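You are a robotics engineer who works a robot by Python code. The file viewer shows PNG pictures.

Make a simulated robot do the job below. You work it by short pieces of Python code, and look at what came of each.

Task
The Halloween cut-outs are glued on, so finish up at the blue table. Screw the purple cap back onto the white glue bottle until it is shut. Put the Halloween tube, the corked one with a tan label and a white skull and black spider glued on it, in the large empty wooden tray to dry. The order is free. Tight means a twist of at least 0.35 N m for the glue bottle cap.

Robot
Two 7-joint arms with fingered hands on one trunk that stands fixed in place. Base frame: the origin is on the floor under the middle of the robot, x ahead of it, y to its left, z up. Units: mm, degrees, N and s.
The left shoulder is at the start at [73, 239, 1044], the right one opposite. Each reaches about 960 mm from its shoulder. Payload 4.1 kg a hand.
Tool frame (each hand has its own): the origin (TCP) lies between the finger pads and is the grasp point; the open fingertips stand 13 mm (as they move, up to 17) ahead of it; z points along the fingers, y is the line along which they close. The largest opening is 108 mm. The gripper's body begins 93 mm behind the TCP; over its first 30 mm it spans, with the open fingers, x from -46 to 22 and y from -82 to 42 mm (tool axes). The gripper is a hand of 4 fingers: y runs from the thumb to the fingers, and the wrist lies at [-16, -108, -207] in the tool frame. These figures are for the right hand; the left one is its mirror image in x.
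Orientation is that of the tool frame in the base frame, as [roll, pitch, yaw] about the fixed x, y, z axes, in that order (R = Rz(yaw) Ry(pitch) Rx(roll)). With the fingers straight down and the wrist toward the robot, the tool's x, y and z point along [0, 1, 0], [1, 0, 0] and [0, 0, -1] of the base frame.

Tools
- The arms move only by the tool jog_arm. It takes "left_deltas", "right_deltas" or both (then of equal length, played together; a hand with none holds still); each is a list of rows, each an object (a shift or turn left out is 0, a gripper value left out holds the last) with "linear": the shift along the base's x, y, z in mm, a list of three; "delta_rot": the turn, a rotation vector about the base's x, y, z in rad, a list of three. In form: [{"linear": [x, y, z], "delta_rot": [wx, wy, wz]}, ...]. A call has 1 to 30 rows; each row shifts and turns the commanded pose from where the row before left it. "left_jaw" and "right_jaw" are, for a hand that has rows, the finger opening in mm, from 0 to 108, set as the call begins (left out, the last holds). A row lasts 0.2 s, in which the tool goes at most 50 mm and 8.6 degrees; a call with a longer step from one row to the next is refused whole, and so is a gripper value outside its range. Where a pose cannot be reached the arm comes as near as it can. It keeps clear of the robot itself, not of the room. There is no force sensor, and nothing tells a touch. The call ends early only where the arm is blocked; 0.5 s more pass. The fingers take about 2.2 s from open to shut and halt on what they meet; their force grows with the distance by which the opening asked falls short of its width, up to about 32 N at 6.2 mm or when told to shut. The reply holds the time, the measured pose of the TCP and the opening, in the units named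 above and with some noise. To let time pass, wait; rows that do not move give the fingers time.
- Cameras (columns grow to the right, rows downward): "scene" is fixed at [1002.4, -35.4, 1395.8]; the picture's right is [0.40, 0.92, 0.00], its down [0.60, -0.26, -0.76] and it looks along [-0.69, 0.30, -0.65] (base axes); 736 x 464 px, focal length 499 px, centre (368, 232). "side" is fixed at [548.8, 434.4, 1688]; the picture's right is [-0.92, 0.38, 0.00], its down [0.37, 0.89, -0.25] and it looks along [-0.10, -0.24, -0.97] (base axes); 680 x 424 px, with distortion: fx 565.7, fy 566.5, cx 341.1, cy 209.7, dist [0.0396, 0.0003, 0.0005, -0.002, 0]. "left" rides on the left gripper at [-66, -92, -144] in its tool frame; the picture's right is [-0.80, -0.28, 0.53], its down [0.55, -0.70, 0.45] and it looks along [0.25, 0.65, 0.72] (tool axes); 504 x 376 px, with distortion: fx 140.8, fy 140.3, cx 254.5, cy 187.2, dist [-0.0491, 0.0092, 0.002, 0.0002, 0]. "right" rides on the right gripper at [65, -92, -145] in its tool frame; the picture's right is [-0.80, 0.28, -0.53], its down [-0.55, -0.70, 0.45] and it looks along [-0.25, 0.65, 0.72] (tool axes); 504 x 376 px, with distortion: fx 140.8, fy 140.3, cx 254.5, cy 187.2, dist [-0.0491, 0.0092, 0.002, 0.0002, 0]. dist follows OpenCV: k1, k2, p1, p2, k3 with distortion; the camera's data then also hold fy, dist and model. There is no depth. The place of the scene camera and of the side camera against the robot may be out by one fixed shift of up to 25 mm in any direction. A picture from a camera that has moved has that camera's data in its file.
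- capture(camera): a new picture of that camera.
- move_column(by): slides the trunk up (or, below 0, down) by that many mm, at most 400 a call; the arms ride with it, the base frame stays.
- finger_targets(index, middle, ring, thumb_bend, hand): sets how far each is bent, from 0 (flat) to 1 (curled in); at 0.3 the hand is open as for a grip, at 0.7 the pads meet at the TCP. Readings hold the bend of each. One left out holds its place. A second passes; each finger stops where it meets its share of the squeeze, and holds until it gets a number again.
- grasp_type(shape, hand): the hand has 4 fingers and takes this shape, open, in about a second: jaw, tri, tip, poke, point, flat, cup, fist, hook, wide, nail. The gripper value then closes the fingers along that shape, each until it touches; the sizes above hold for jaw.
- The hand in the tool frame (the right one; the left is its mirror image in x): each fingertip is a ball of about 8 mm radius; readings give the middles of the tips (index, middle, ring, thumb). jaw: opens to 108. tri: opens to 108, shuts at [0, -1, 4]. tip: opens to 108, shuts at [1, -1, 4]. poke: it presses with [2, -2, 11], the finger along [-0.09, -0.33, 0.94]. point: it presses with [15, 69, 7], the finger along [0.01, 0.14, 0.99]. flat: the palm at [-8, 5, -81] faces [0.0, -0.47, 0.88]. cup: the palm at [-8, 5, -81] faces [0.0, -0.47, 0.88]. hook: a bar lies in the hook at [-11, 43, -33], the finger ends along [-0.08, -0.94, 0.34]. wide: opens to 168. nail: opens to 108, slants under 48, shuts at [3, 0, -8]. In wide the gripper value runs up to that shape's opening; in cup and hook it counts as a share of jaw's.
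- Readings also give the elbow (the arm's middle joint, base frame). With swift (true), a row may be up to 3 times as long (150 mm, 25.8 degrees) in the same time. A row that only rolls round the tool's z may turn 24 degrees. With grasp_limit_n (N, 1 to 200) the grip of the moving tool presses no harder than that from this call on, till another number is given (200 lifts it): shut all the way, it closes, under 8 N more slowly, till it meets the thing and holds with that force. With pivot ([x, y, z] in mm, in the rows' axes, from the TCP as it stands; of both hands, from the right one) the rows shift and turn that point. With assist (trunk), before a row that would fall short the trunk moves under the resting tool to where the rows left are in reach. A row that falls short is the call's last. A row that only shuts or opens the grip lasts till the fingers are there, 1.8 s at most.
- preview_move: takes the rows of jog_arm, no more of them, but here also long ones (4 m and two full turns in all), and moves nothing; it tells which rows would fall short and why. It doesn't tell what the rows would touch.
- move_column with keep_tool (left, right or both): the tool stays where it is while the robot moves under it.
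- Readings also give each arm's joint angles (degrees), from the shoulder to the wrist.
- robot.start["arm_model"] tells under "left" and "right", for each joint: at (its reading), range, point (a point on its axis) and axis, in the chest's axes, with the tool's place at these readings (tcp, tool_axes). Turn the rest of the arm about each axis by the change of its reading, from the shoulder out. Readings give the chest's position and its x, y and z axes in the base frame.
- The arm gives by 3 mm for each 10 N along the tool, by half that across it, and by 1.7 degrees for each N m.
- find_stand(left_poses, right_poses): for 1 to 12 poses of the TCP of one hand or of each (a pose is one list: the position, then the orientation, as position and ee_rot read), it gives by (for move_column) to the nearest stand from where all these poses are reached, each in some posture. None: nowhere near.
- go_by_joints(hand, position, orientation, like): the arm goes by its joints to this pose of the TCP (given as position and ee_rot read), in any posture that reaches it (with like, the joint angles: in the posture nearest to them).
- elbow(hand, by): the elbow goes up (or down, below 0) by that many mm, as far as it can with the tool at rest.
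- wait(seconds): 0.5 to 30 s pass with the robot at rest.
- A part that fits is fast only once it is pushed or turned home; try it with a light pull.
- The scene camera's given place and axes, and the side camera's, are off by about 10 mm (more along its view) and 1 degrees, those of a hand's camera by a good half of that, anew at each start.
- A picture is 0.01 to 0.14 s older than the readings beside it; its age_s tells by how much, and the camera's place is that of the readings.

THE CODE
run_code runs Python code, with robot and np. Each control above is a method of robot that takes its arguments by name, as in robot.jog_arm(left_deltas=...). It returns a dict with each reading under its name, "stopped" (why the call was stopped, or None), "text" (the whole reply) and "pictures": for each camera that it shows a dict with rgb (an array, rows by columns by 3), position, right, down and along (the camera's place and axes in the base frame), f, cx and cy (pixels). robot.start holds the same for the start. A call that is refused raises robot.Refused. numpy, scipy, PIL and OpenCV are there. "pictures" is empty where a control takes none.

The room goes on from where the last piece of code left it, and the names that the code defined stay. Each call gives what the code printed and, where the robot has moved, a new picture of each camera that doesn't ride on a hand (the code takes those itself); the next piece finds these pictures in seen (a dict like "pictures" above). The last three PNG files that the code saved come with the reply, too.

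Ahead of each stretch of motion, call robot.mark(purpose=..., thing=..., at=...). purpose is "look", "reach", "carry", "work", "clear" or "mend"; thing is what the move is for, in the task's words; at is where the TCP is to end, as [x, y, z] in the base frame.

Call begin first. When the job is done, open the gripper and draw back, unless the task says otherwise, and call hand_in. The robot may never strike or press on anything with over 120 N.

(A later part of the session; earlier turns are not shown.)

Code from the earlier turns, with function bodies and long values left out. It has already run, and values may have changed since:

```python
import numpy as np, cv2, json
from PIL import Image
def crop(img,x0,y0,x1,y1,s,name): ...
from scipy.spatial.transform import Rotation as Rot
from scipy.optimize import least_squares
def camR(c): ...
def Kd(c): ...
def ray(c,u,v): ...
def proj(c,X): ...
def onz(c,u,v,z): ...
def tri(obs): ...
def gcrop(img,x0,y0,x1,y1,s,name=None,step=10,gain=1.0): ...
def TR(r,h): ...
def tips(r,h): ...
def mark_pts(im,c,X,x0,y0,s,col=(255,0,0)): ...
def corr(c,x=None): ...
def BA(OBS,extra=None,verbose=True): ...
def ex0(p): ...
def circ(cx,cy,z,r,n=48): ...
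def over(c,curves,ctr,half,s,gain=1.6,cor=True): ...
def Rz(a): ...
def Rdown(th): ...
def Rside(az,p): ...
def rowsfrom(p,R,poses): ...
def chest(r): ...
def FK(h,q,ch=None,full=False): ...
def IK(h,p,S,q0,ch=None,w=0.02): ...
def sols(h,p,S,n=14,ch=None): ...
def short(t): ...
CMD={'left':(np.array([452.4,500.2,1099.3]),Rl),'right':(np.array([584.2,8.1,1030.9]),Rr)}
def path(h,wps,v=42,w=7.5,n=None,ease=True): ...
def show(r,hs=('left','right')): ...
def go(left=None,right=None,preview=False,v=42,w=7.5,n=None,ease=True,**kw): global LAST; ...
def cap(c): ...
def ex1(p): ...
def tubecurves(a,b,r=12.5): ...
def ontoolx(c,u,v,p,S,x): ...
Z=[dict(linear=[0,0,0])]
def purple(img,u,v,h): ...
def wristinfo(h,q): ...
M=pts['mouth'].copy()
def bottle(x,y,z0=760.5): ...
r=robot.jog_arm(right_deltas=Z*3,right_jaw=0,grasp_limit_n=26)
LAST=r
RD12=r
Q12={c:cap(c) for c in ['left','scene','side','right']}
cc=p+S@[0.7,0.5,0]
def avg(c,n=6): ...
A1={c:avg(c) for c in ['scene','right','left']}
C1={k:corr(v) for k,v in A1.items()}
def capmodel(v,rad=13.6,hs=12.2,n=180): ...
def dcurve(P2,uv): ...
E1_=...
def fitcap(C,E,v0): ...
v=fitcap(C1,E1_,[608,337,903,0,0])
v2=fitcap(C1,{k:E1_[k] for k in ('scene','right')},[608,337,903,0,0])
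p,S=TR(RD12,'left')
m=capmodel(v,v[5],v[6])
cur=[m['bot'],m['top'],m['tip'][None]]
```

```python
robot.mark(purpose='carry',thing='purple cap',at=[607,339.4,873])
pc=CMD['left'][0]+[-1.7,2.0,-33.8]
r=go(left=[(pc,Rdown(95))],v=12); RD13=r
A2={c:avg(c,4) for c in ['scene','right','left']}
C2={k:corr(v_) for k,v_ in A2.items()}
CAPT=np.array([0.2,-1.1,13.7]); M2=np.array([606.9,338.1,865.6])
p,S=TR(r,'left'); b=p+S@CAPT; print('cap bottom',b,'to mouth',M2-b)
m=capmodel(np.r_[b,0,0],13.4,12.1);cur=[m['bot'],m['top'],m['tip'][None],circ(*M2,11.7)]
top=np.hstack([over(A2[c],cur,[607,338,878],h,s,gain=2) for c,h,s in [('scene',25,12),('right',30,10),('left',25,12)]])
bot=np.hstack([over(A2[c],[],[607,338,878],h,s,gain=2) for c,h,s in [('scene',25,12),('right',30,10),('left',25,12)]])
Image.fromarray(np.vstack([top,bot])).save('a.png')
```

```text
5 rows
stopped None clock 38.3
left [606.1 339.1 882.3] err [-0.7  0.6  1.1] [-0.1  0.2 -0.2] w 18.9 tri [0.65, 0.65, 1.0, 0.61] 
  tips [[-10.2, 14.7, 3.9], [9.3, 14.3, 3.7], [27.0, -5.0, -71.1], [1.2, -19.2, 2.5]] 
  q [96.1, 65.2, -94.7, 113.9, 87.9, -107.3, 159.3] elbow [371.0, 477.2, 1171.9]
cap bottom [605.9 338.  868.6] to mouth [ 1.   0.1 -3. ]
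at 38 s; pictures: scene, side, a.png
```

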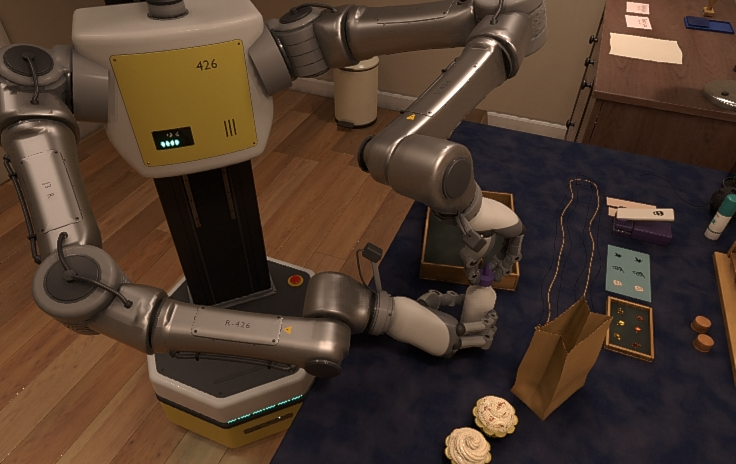

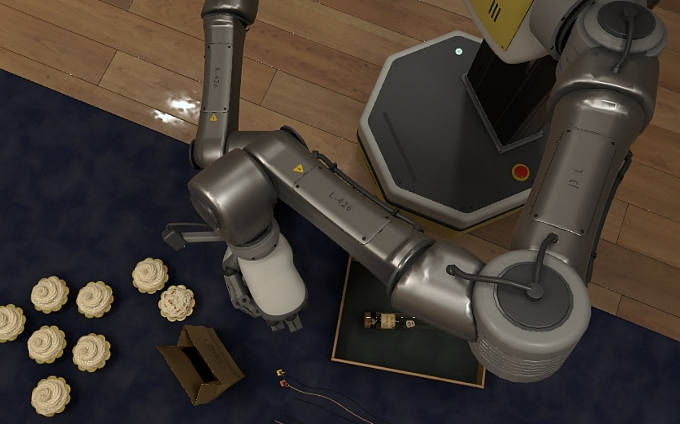

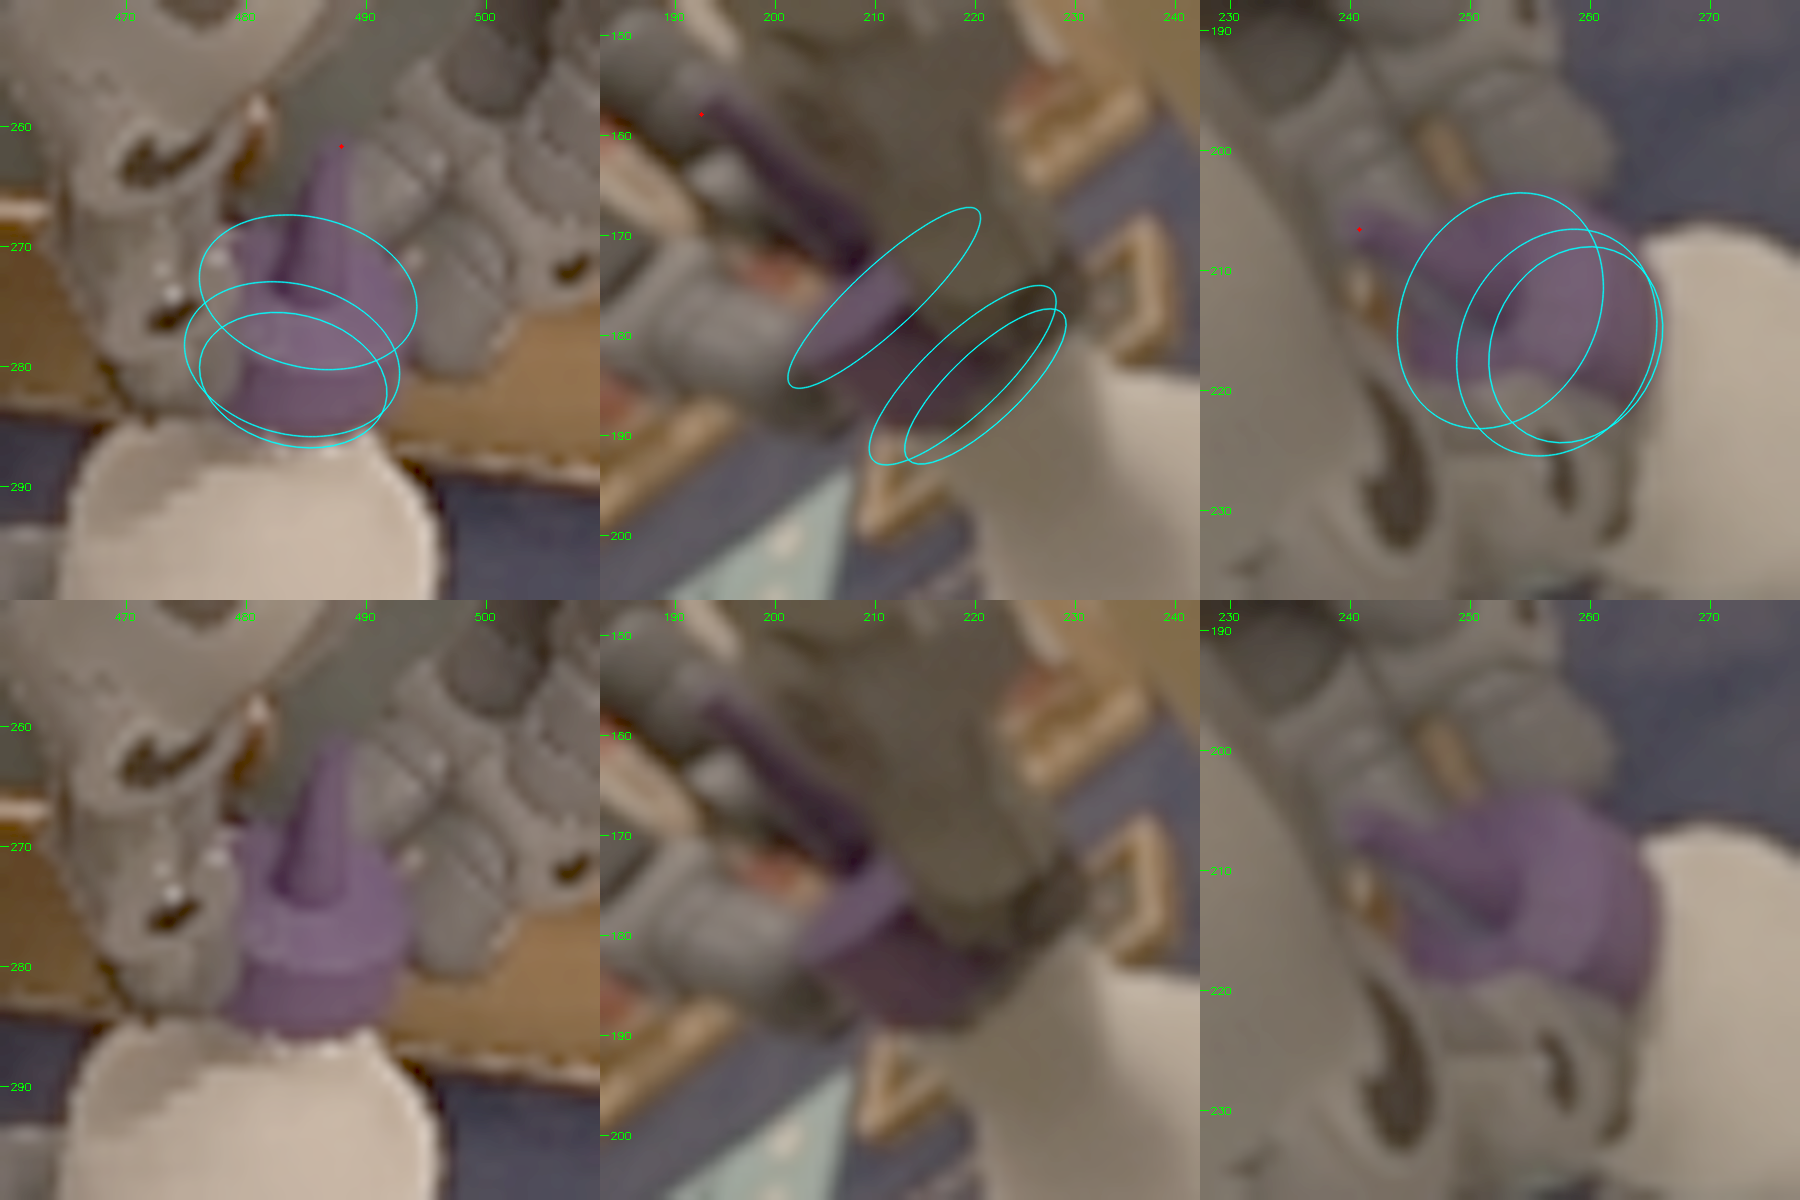

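```python
def st(r):
    o=''
    for h in ('left','right'):
        p,S=TR(r,h); o+=f"{h} {p} err {p-CMD[h][0]} rot {np.round(np.degrees(Rot.from_matrix(S@CMD[h][1].T).as_rotvec()),1)} w {r[h+'_grip_width']}\n    tips {np.array(r[h+'_fingertips'])[[0,1,3]].tolist()}\n"
    print(o,end='')
def look(name='a.png',z=870,n=4):
    A={c:avg(c,n) for c in ['scene','right','left']}
    p,S=TR(LAST,'left'); b=p+S@CAPT; print('cap bottom by hand',b)
    m=capmodel(np.r_[b,0,0],13.4,12.1);cur=[m['bot'],m['top'],m['tip'][None],circ(M2[0],M2[1],841.5,23)]
    L=[('scene',30,10),('right',37,8+4/37),('left',30,10)]
    top=np.hstack([over(A[c],cur,[607,338,z],h,s,gain=2) for c,h,s in L])
    bot=np.hstack([over(A[c],[],[607,338,z],h,s,gain=2) for c,h,s in L])
    Image.fromarray(np.vstack([top,bot])).save(name); return A
robot.mark(purpose='carry',thing='purple cap',at=[606.6,339.8,871])
pc=CMD['left'][0]+[.5,.7,0]
r=go(left=[(pc+[0,0,-2],Rdown(95)),(pc+[0,0,-9],Rdown(95))],n=5,ease=False); st(r)
A3=look()
```

```text
5 rows
stopped None clock 39.8
left [606.2 338.2 876.1] err [-1.1 -1.   3.9] [-0.   0.1 -0.3] w 18.9 tri [0.65, 0.65, 1.0, 0.61] 
  tips [[-10.2, 14.7, 3.9], [9.1, 15.0, 3.5], [27.0, -5.0, -71.1], [1.1, -20.2, 3.0]] 
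  q [102.7, 64.3, -104.3, 113.8, 90.0, -101.1, 159.5] elbow [369.1, 461.0, 1199.9]
left [606.2 338.2 876.1] err [-1.1 -1.   3.9] rot [-0.   0.1 -0.3] w 18.9
    tips [[-10.2, 14.7, 3.9], [9.1, 15.0, 3.5], [1.1, -20.2, 3.0]]
right [609.6 332.1 809.6] err [ 1.3  0.  -1.4] rot [ 0.2  0.  -0.2] w 35.4
    tips [[8.6, 25.9, 3.5], [-9.2, 25.5, 4.1], [-1.7, -29.0, 2.4]]
cap bottom by hand [606.1 337.1 862.4]
at 40 s; pictures: scene, side, a.png
```

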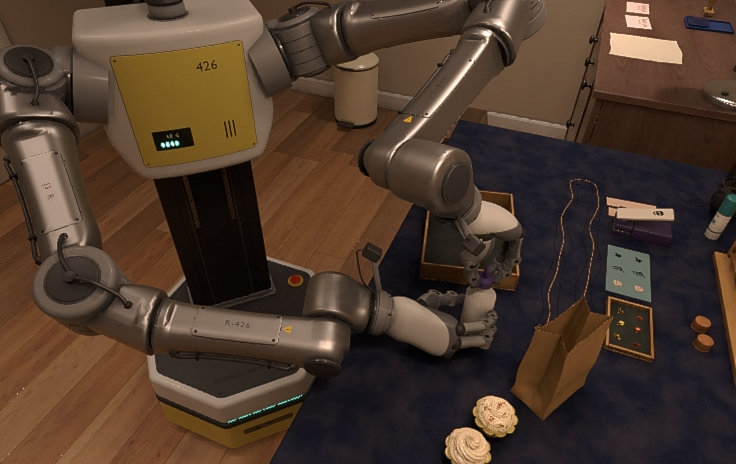

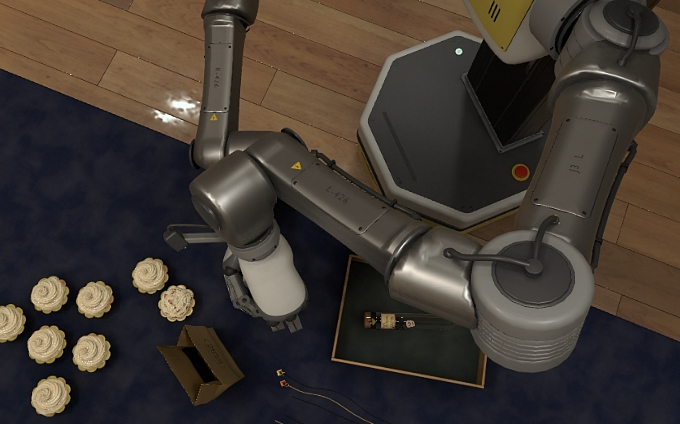

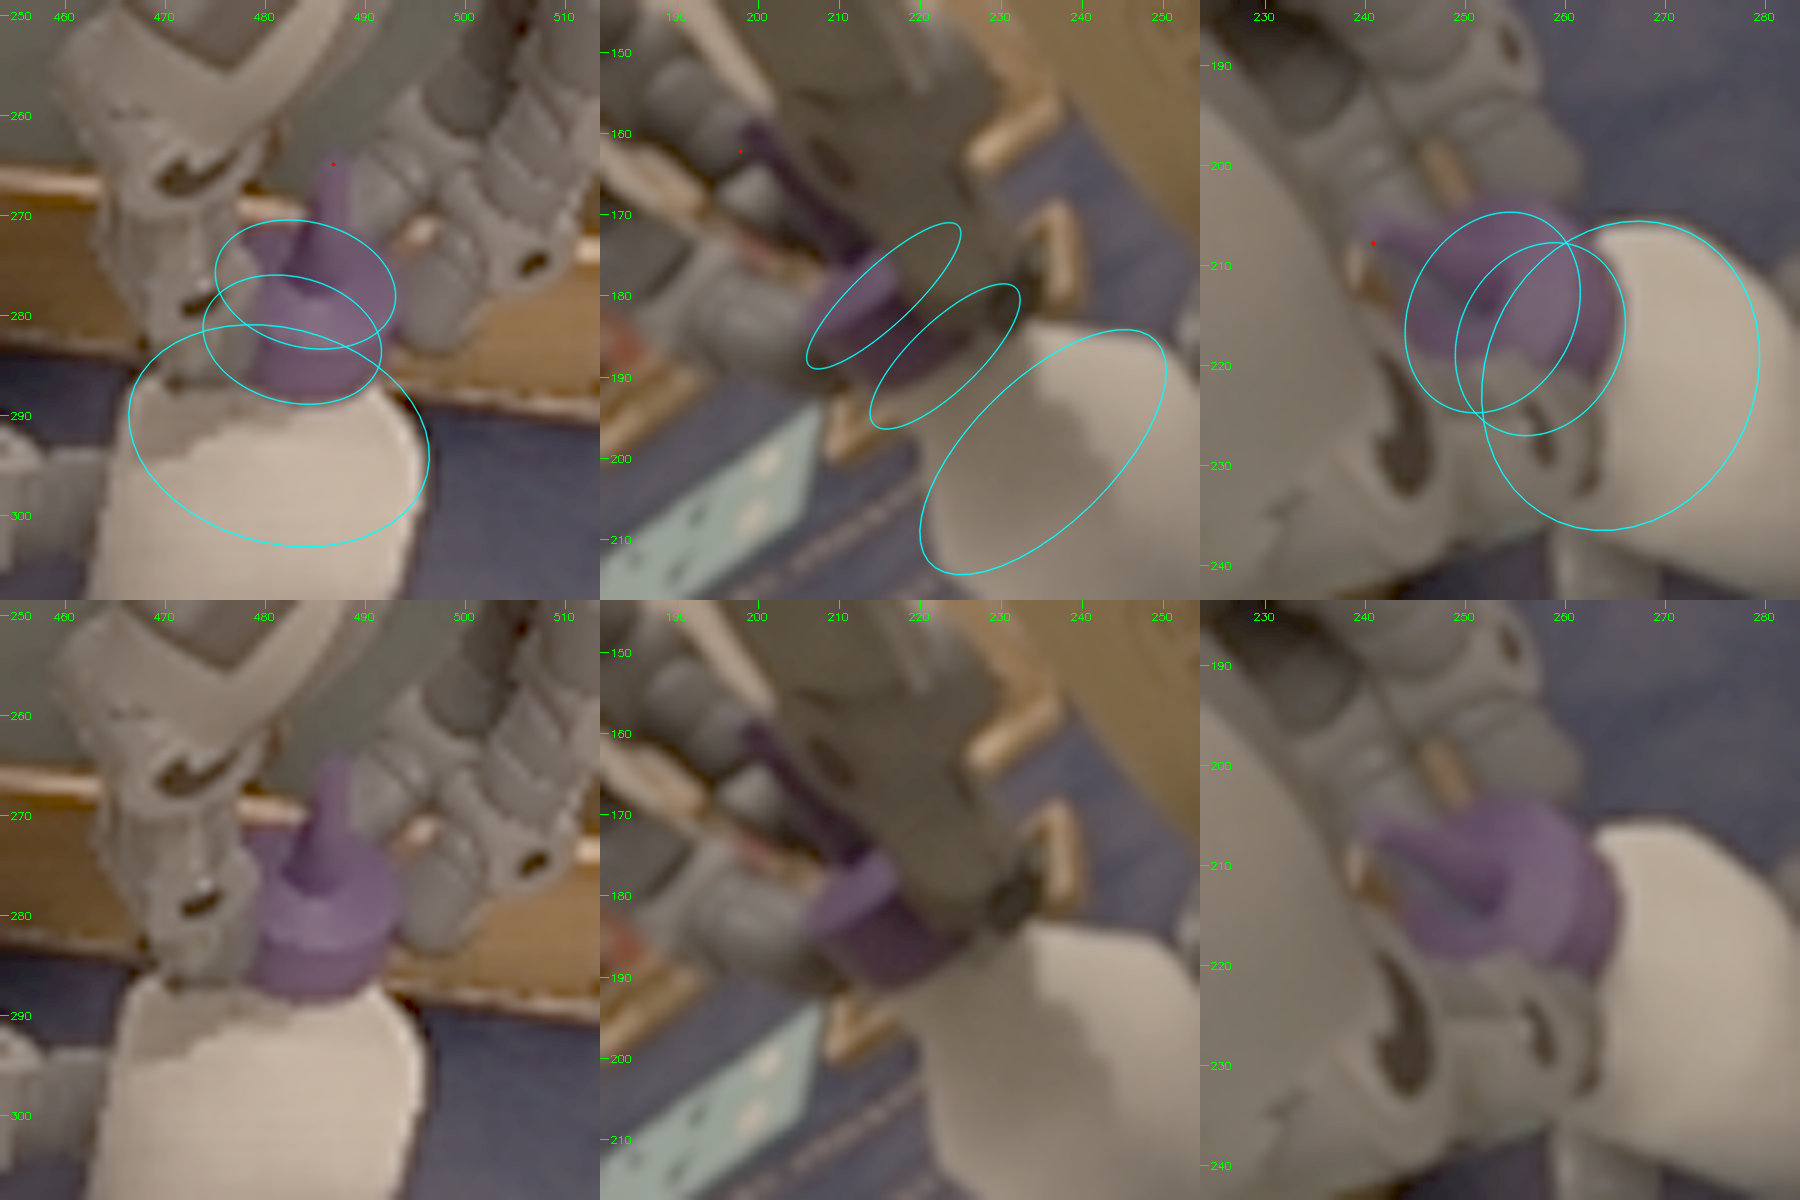

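```python
def rect(c,ctr,half=32,s=14,gain=2.0,curves=(),grid=True):
    # upright virtual view from the same camera, centred on ctr; scale s px/mm
    cc=corr(c); o=np.array(cc['position']); ctr=np.array(ctr,float); w=(ctr-o)/np.linalg.norm(ctr-o)
    u=np.cross(w,[0,0,1]);u/=np.linalg.norm(u);v=np.cross(w,u)
    g=(np.arange(2*half*s)+.5)/s-half
    X=ctr+g[None,:,None]*u+g[:,None,None]*v
    m=proj(cc,X.reshape(-1,3)).reshape(len(g),len(g),2).astype(np.float32)
    im=cv2.remap(c['rgb'],m[...,0],m[...,1],cv2.INTER_CUBIC); im=(255*(im/255.)**(1/gain)).astype(np.uint8)
    D=np.linalg.norm(ctr-o)
    for cv in curves:
        q=np.atleast_2d(cv)-o; t=D/(q@w); pp=np.stack([(q@u)*t,(q@v)*t],1); pp=(pp+half)*s
        if len(pp)>1: cv2.polylines(im,[np.round(pp*8).astype(np.int32)],False,(0,255,255),1,cv2.LINE_AA,3)
        else: cv2.circle(im,(int(pp[0,0]),int(pp[0,1])),2,(255,0,0),-1)
    if grid:
        for k in range(-half+half%5,half,5):
            X_=int((k+half)*s); cv2.line(im,(X_,0),(X_,6),(0,255,0)); cv2.putText(im,str(k),(X_-8,18),0,.35,(0,255,0)); cv2.line(im,(0,X_),(6,X_),(0,255,0)); cv2.putText(im,str(k),(8,X_+4),0,.35,(0,255,0))
    return im
ctr=[M2[0],M2[1],868]
ax=np.array([[M2[0],M2[1],830],[M2[0],M2[1],910]])
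Image.fromarray(np.vstack([np.hstack([rect(A[c],ctr,38,8,curves=[ax]) for A in (A1,A2,A3)]) for c in ('right','scene')])).save('a.png')
C3={k:corr(v_) for k,v_ in A3.items()}
print('tip A2',tri([(C2['scene'],487.3,262),(C2['right'],193.7,156.8),(C2['left'],240.7,206.2)]))
print('tip A3',tri([(C3['scene'],486.9,264.7),(C3['right'],199.5,159.5),(C3['left'],241,206.1)]))
print('tip A3 sr',tri([(C3['scene'],486.9,264.7),(C3['right'],199.5,159.5)]))
```

```text
tip A2 (array([606.7, 336.9, 906.5]), [array([ 0.4, -0. ]), array([-0.6, -0. ]), array([0.4, 0.7])])
tip A3 (array([608.2, 336.5, 901.5]), [array([0.5, 0.4]), array([-1.4, -0.1]), array([0.4, 0.9])])
tip A3 sr (array([608. , 335.5, 901.3]), [array([-0.1,  0.6]), array([-1. , -0.1])])
at 40 s; pictures: a.png
```

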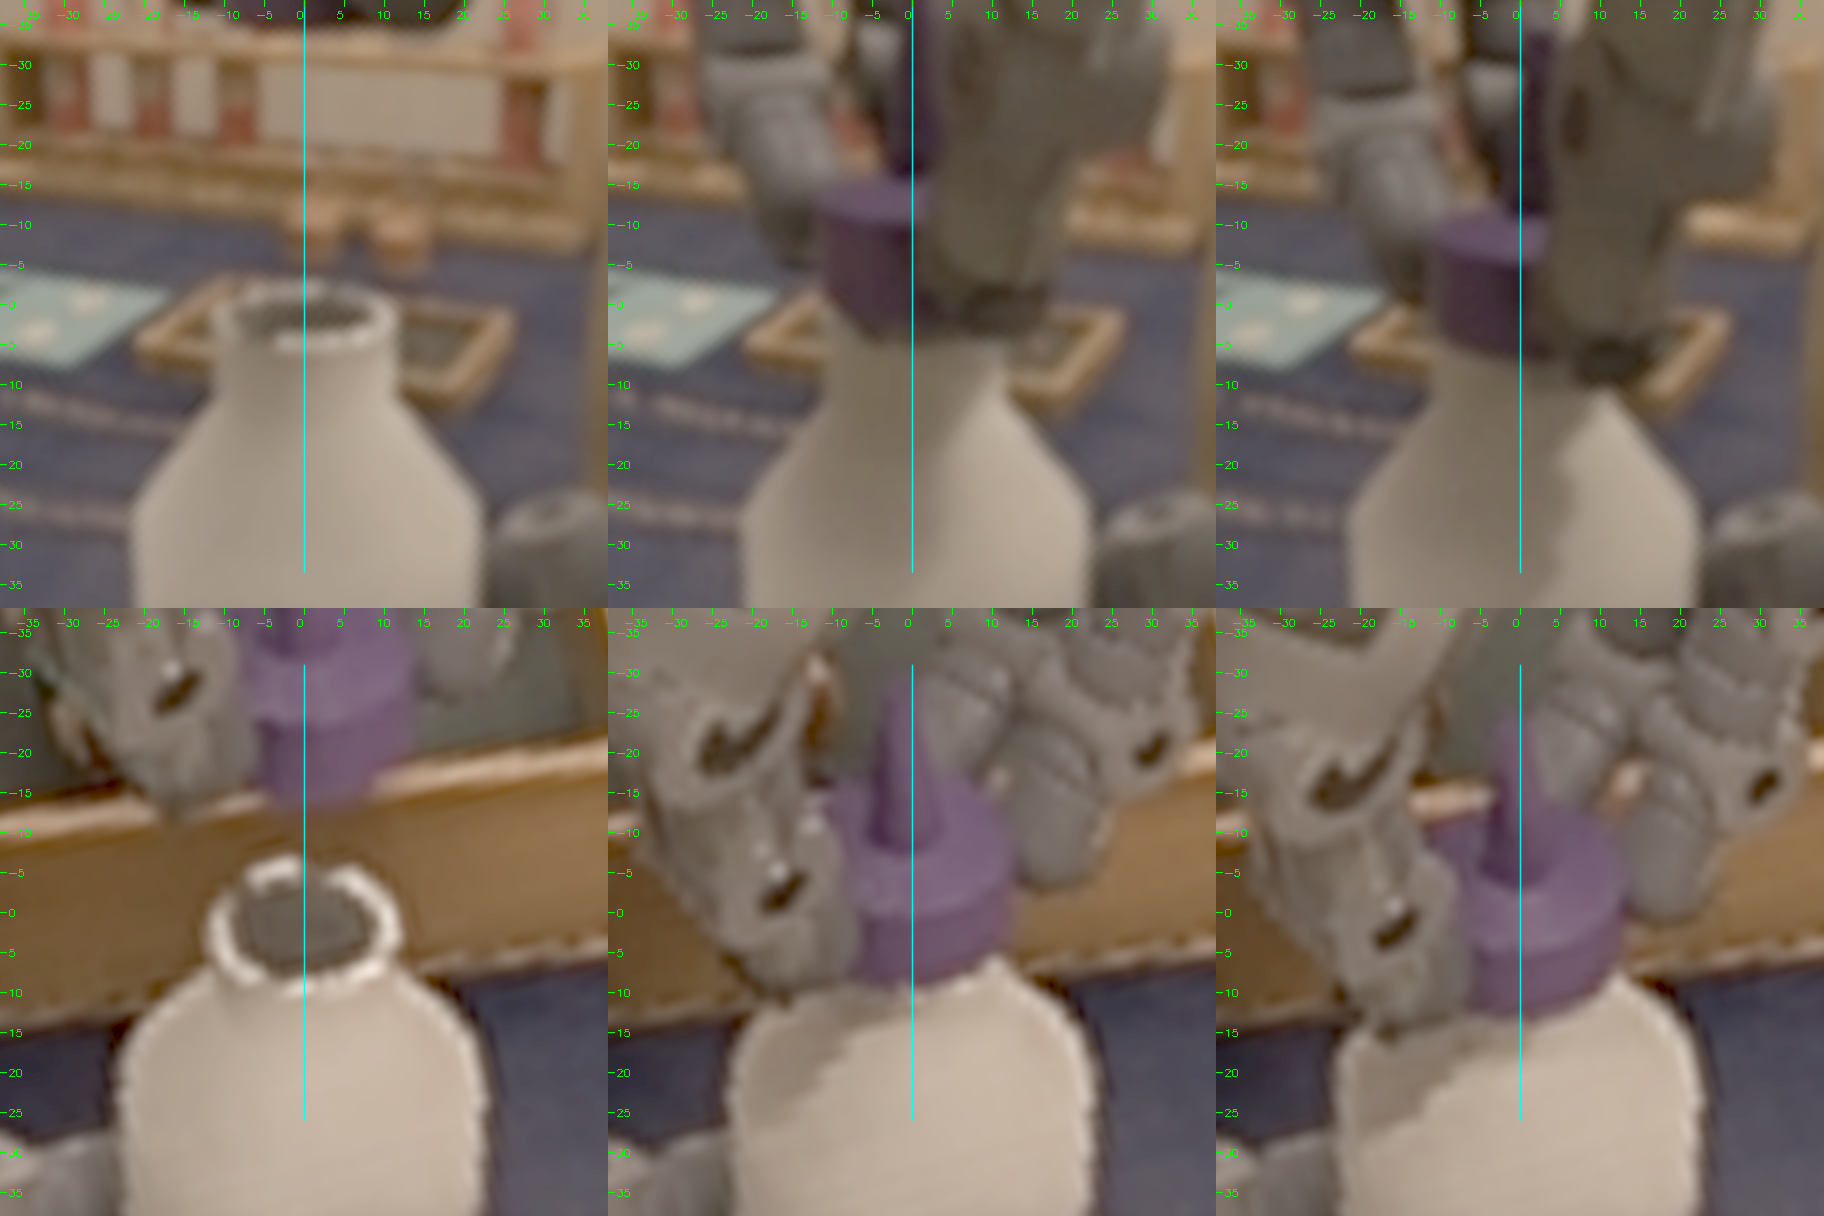

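```python
pc=CMD['left'][0].copy()
def steps(h,poses,**kw):
    global LAST
    rows=rowsfrom(*CMD[h],poses); r=robot.jog_arm(**{h+'_deltas':rows},**kw); CMD[h]=(np.array(poses[-1][0],float),poses[-1][1]); LAST=r
    print('stopped',r['stopped'],'clock',r['clock'],'q',r[h+'_joint angles']); st(r); return r
r=steps('left',[(pc+d_,Rdown(95)) for d_ in ([-.4,.6,2],[-1.1,1.6,2.3],[-1.1,1.6,1.2],[-1.1,1.6,0])])
def look2(name='a.png',prev=None,n=4):
    A={c:avg(c,n) for c in ['scene','right','left']}
    L=[A] if prev is None else [prev,A]
    Image.fromarray(np.vstack([np.hstack([rect(B[c],ctr,38,8,curves=[ax]) for c in ('right','scene','left')]) for B in L])).save(name); return A
A4=look2(prev=A3)
```

```text
stopped None clock 41.1 q [102.6, 64.6, -104.3, 114.0, 89.9, -101.1, 159.4]
left [605.2 340.2 877.2] err [-1.  -0.6  5. ] rot [ 0.1 -0.2 -0.2] w 19.0
    tips [[-10.2, 14.7, 3.9], [9.8, 15.5, 3.2], [1.1, -19.0, 2.9]]
right [609.3 332.6 809.7] err [ 1.   0.5 -1.3] rot [ 0.1  0.1 -0.2] w 35.0
    tips [[9.9, 26.6, 4.3], [-9.2, 25.5, 4.1], [-1.7, -29.0, 2.4]]
at 41 s; pictures: scene, side, a.png
```

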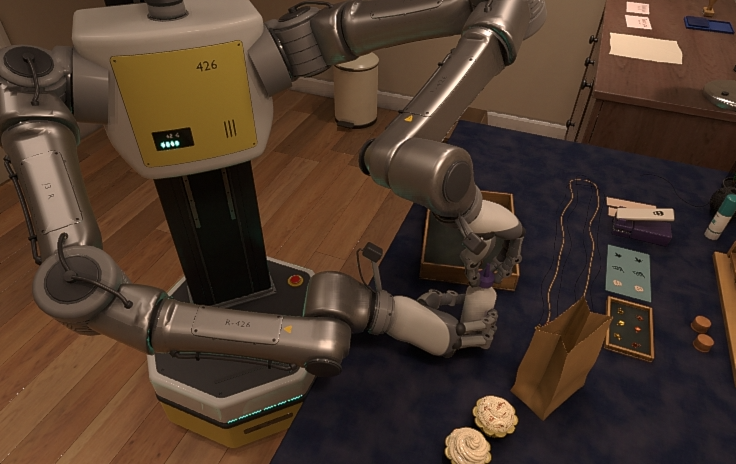

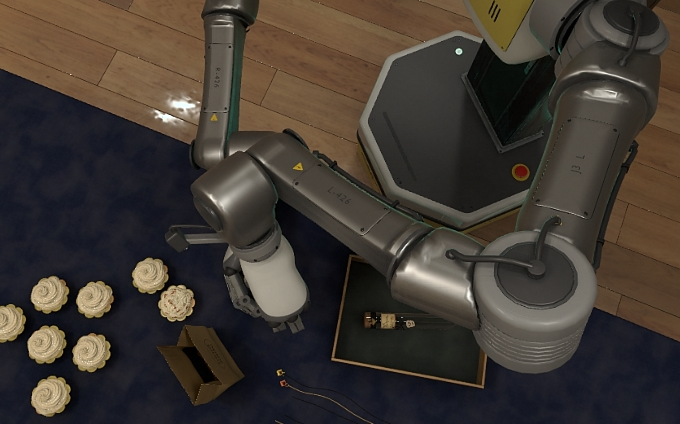

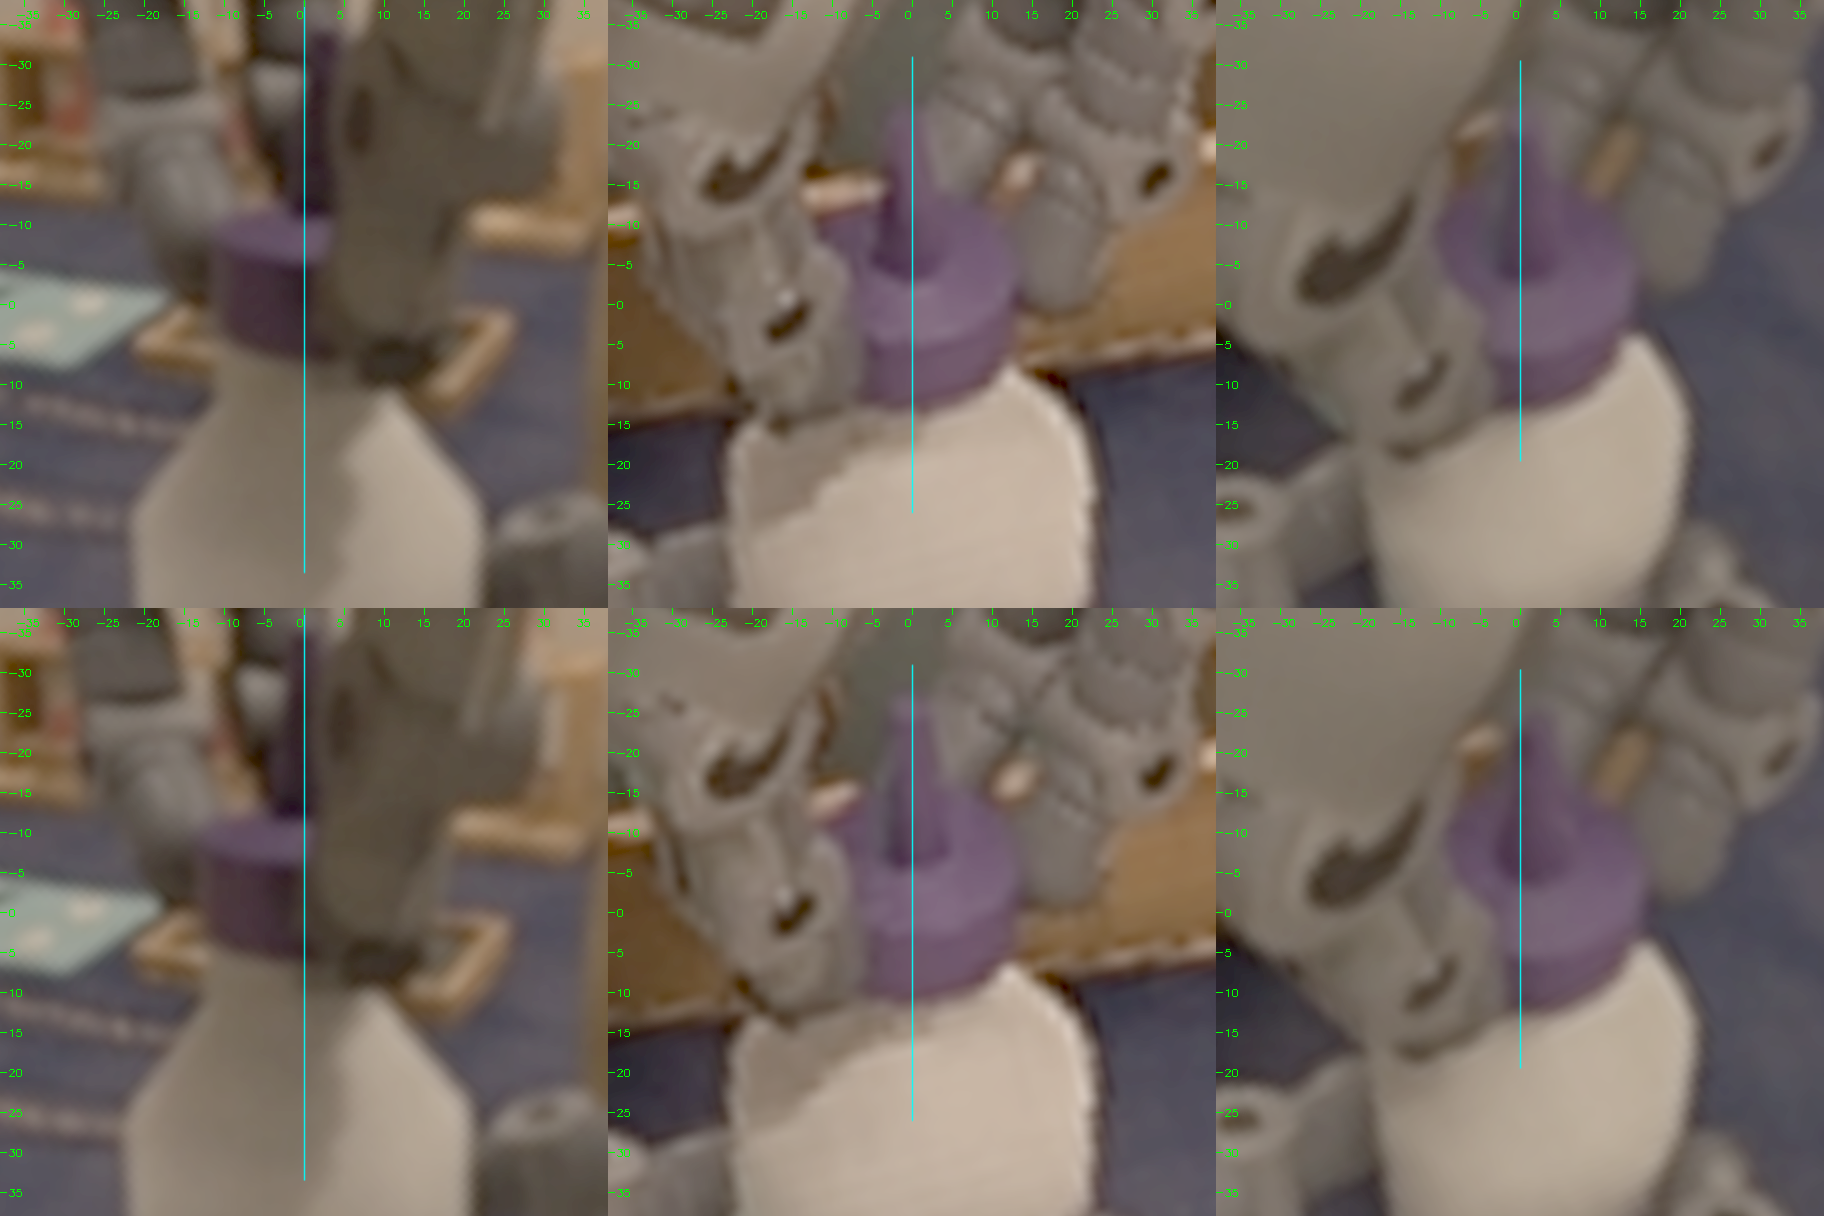

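```python
OFF=np.array([0.2,-1.1,0])
AX=CMD['left'][0]+CMD['left'][1]@OFF+[.3,-.2,0]; TH=95.; print(AX)
def turn(th1,z1,step=8,z0=None,**kw):
    global TH
    n=int(np.ceil(abs(th1-TH)/step)); z0=CMD['left'][0][2] if z0 is None else z0
    poses=[]
    for i in range(1,n+1):
        t=TH+(th1-TH)*i/n; S=Rdown(t); poses.append((np.r_[AX[:2],z0+(z1-z0)*i/n]-S@OFF,S))
    pv=robot.preview_move(left_deltas=rowsfrom(*CMD['left'],poses))['text']
    if 'every row is in reach' not in pv: print(pv); return None
    r=steps('left',poses,**kw); TH=th1; print('elbow',r['left_elbow']); return r
robot.mark(purpose='work',thing='purple cap',at=[606,339,873])
r=turn(5,872.6,z0=873.2)
A5=look2(prev=A4)
```

```text
[606.4 339.5 872.2]
stopped None clock 44.0 q [96.6, 87.8, -107.2, 129.6, 52.7, -53.4, 83.0]
left [606.2 338.6 875.1] err [-1.3 -0.8  2.5] rot [-0.1 -0.3 -0.1] w 19.1
    tips [[-10.2, 14.7, 3.9], [8.4, 14.5, 3.5], [1.0, -18.9, 1.8]]
right [609.9 332.1 809.8] err [ 1.6  0.  -1.2] rot [ 0.2  0.  -0.2] w 35.0
    tips [[9.9, 26.6, 4.3], [-9.2, 25.5, 4.1], [-1.7, -29.0, 2.4]]
elbow [245.0, 568.2, 1181.3]
at 44 s; pictures: scene, side, a.png
```

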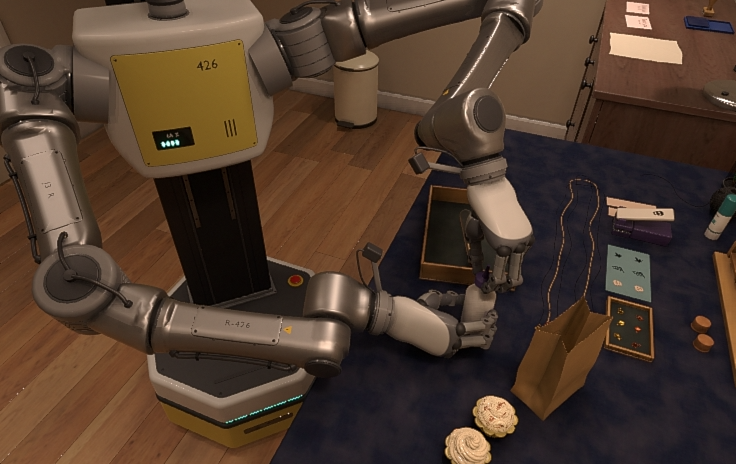

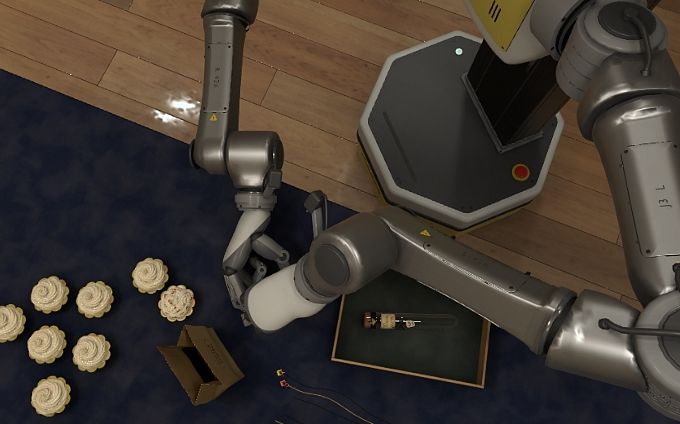

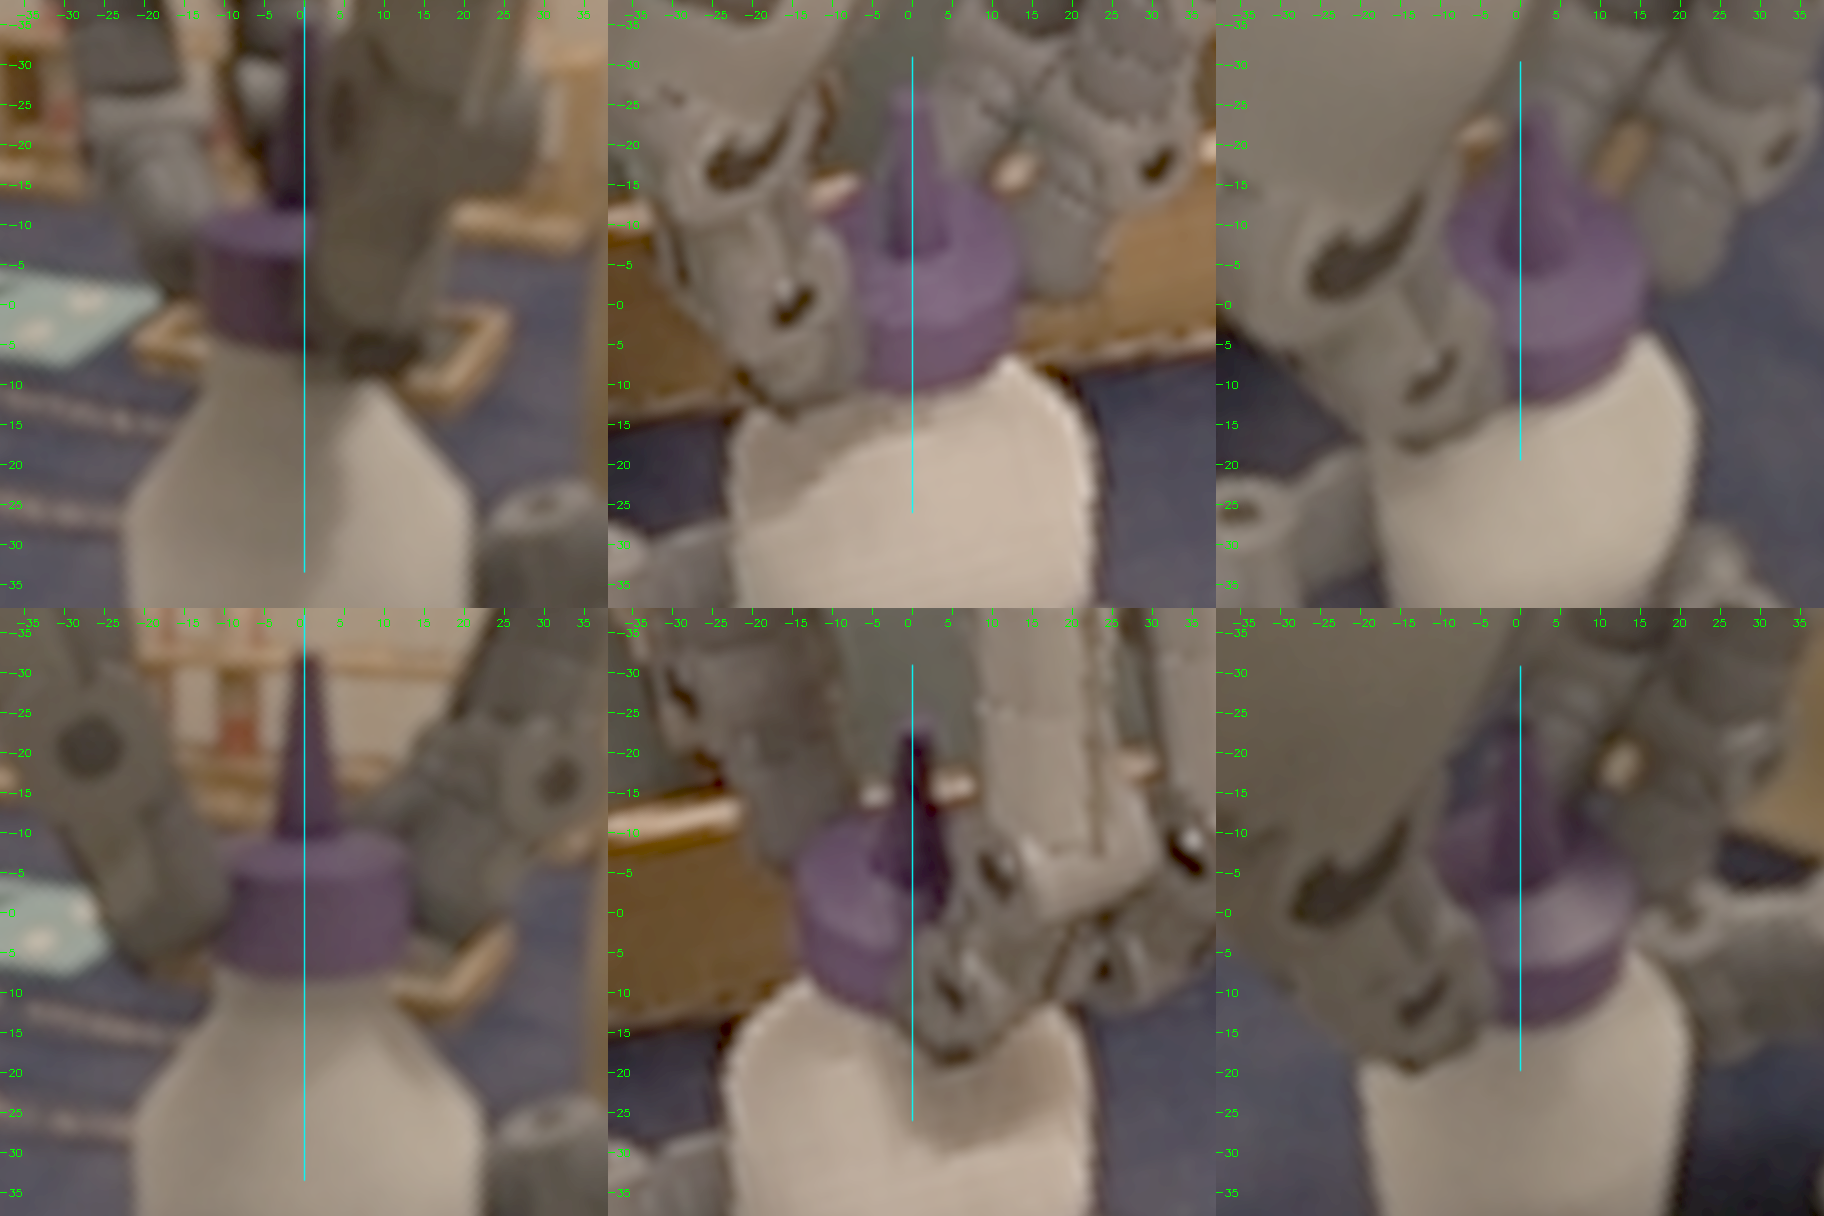

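```python
r=turn(-85,870.8)
A6=look2(prev=A5)
```

```text
stopped None clock 46.9 q [90.8, 80.9, -90.7, 97.2, 138.4, -60.2, -64.7]
left [603.7 338.6 872.2] err [-2.6  0.2  1.4] rot [-0.5 -0.1 -0.1] w 19.0
    tips [[-10.2, 14.7, 3.9], [8.4, 14.5, 3.5], [1.0, -18.9, 1.8]]
right [610.1 332.2 809.8] err [ 1.8  0.1 -1.2] rot [ 0.1 -0.1 -0.2] w 34.8
    tips [[10.2, 24.6, 4.1], [-9.2, 24.0, 3.9], [-1.7, -29.0, 2.4]]
elbow [292.2, 548.8, 1163.0]
at 47 s; pictures: scene, side, a.png
```

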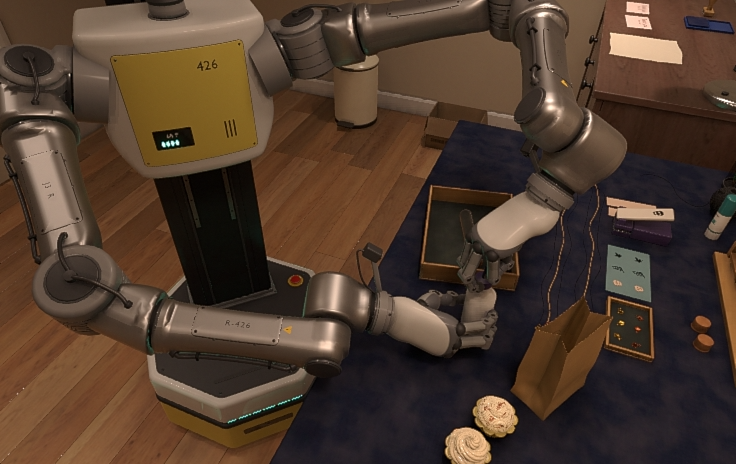

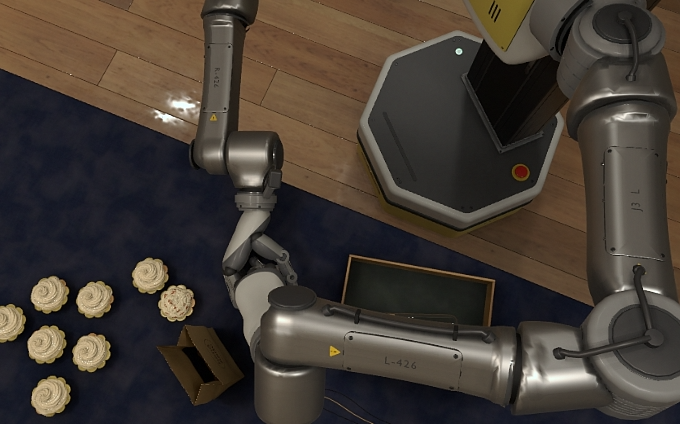

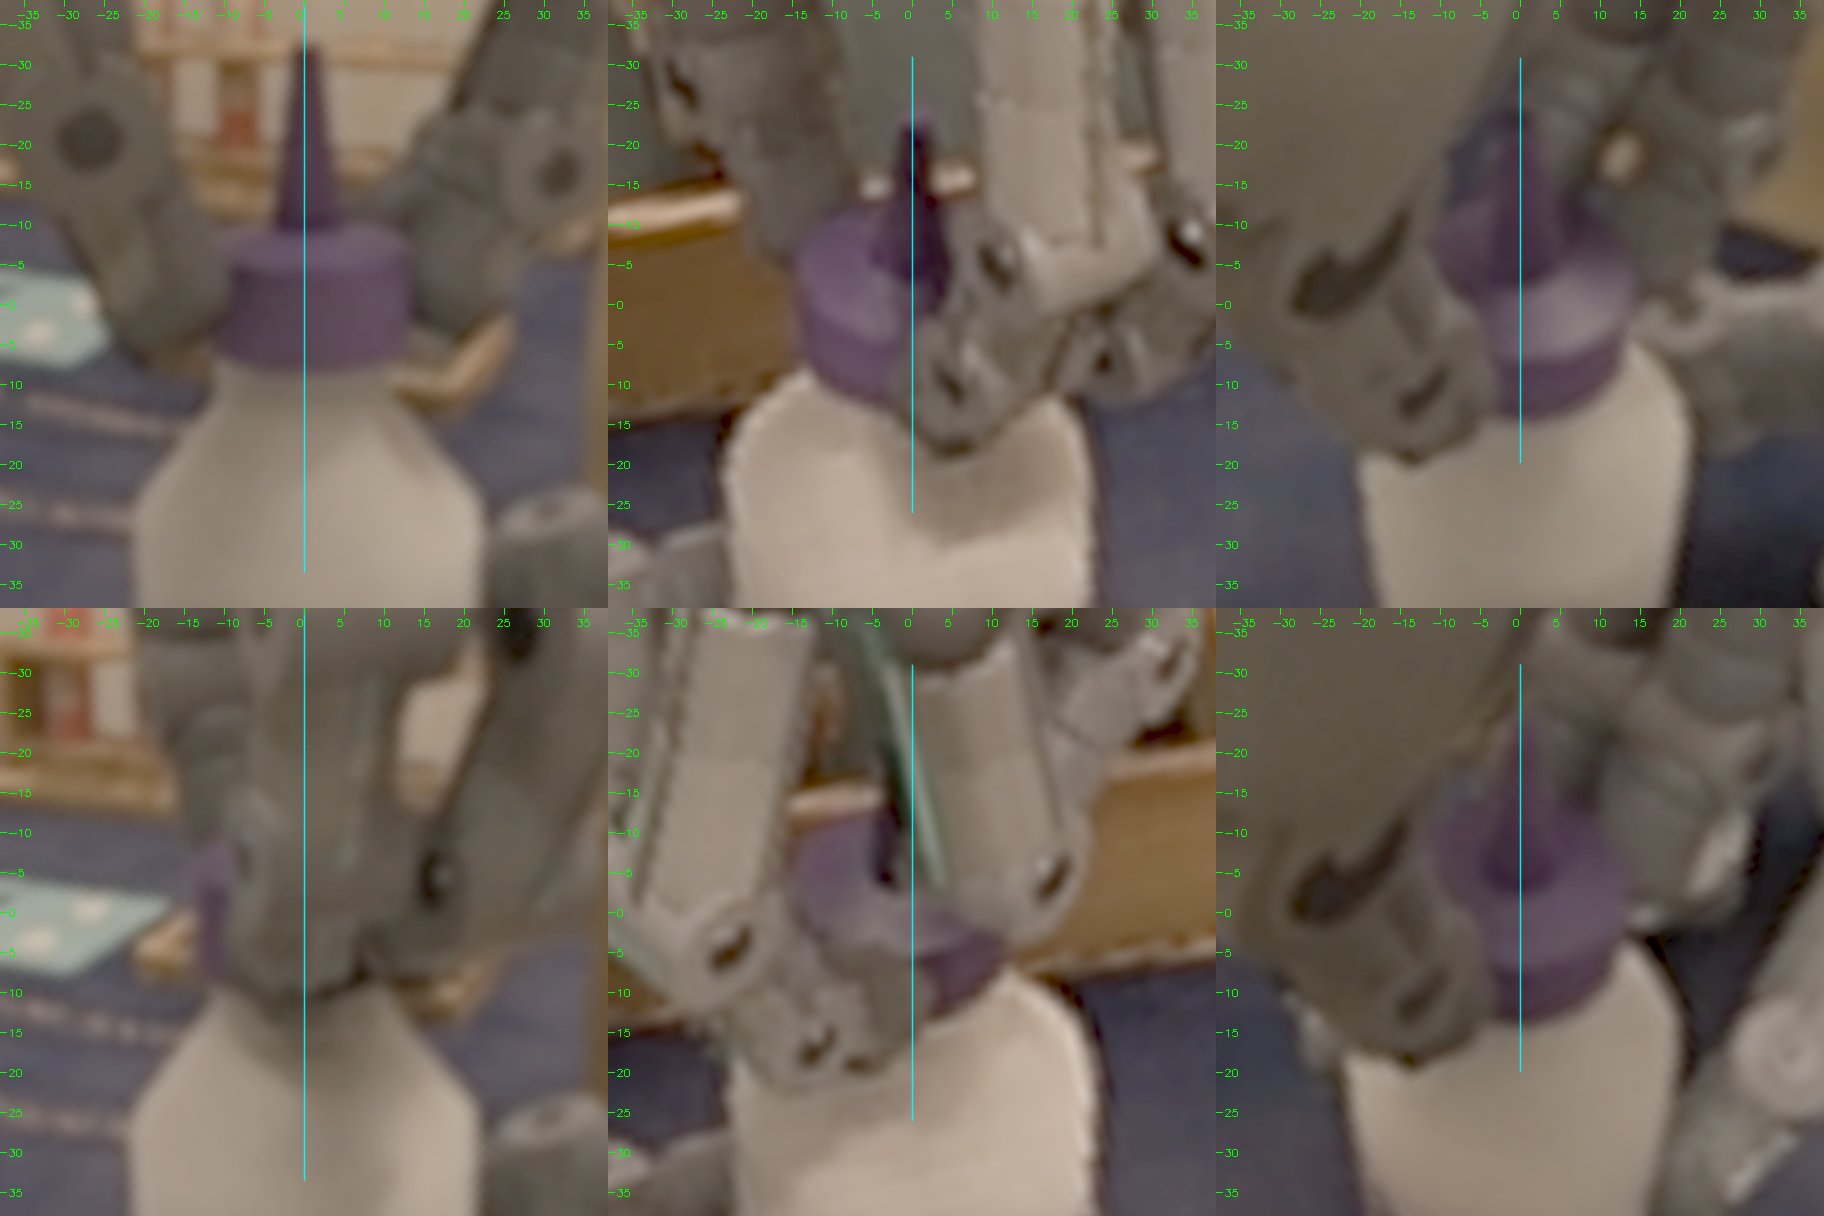

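```python
AX[:2]+=[.6,-.2]
r=turn(-160,868.9)
A7=look2(prev=A6)
```

```text
stopped None clock 49.5 q [88.5, 61.5, -83.9, 78.2, 132.7, -106.7, -122.9]
left [605.4 339.4 869.7] err [-0.5  0.3  0.8] rot [-0.   0.4  0. ] w 19.1
    tips [[-7.3, 14.6, 3.8], [10.3, 14.9, 3.8], [1.1, -19.1, 3.0]]
right [610.3 332.2 809.7] err [ 2.   0.1 -1.3] rot [ 0.2 -0.1 -0.2] w 34.7
    tips [[10.2, 24.6, 4.1], [-9.2, 24.0, 3.9], [-1.7, -29.0, 2.4]]
elbow [385.5, 469.9, 1133.6]
at 50 s; pictures: scene, side, a.png
```

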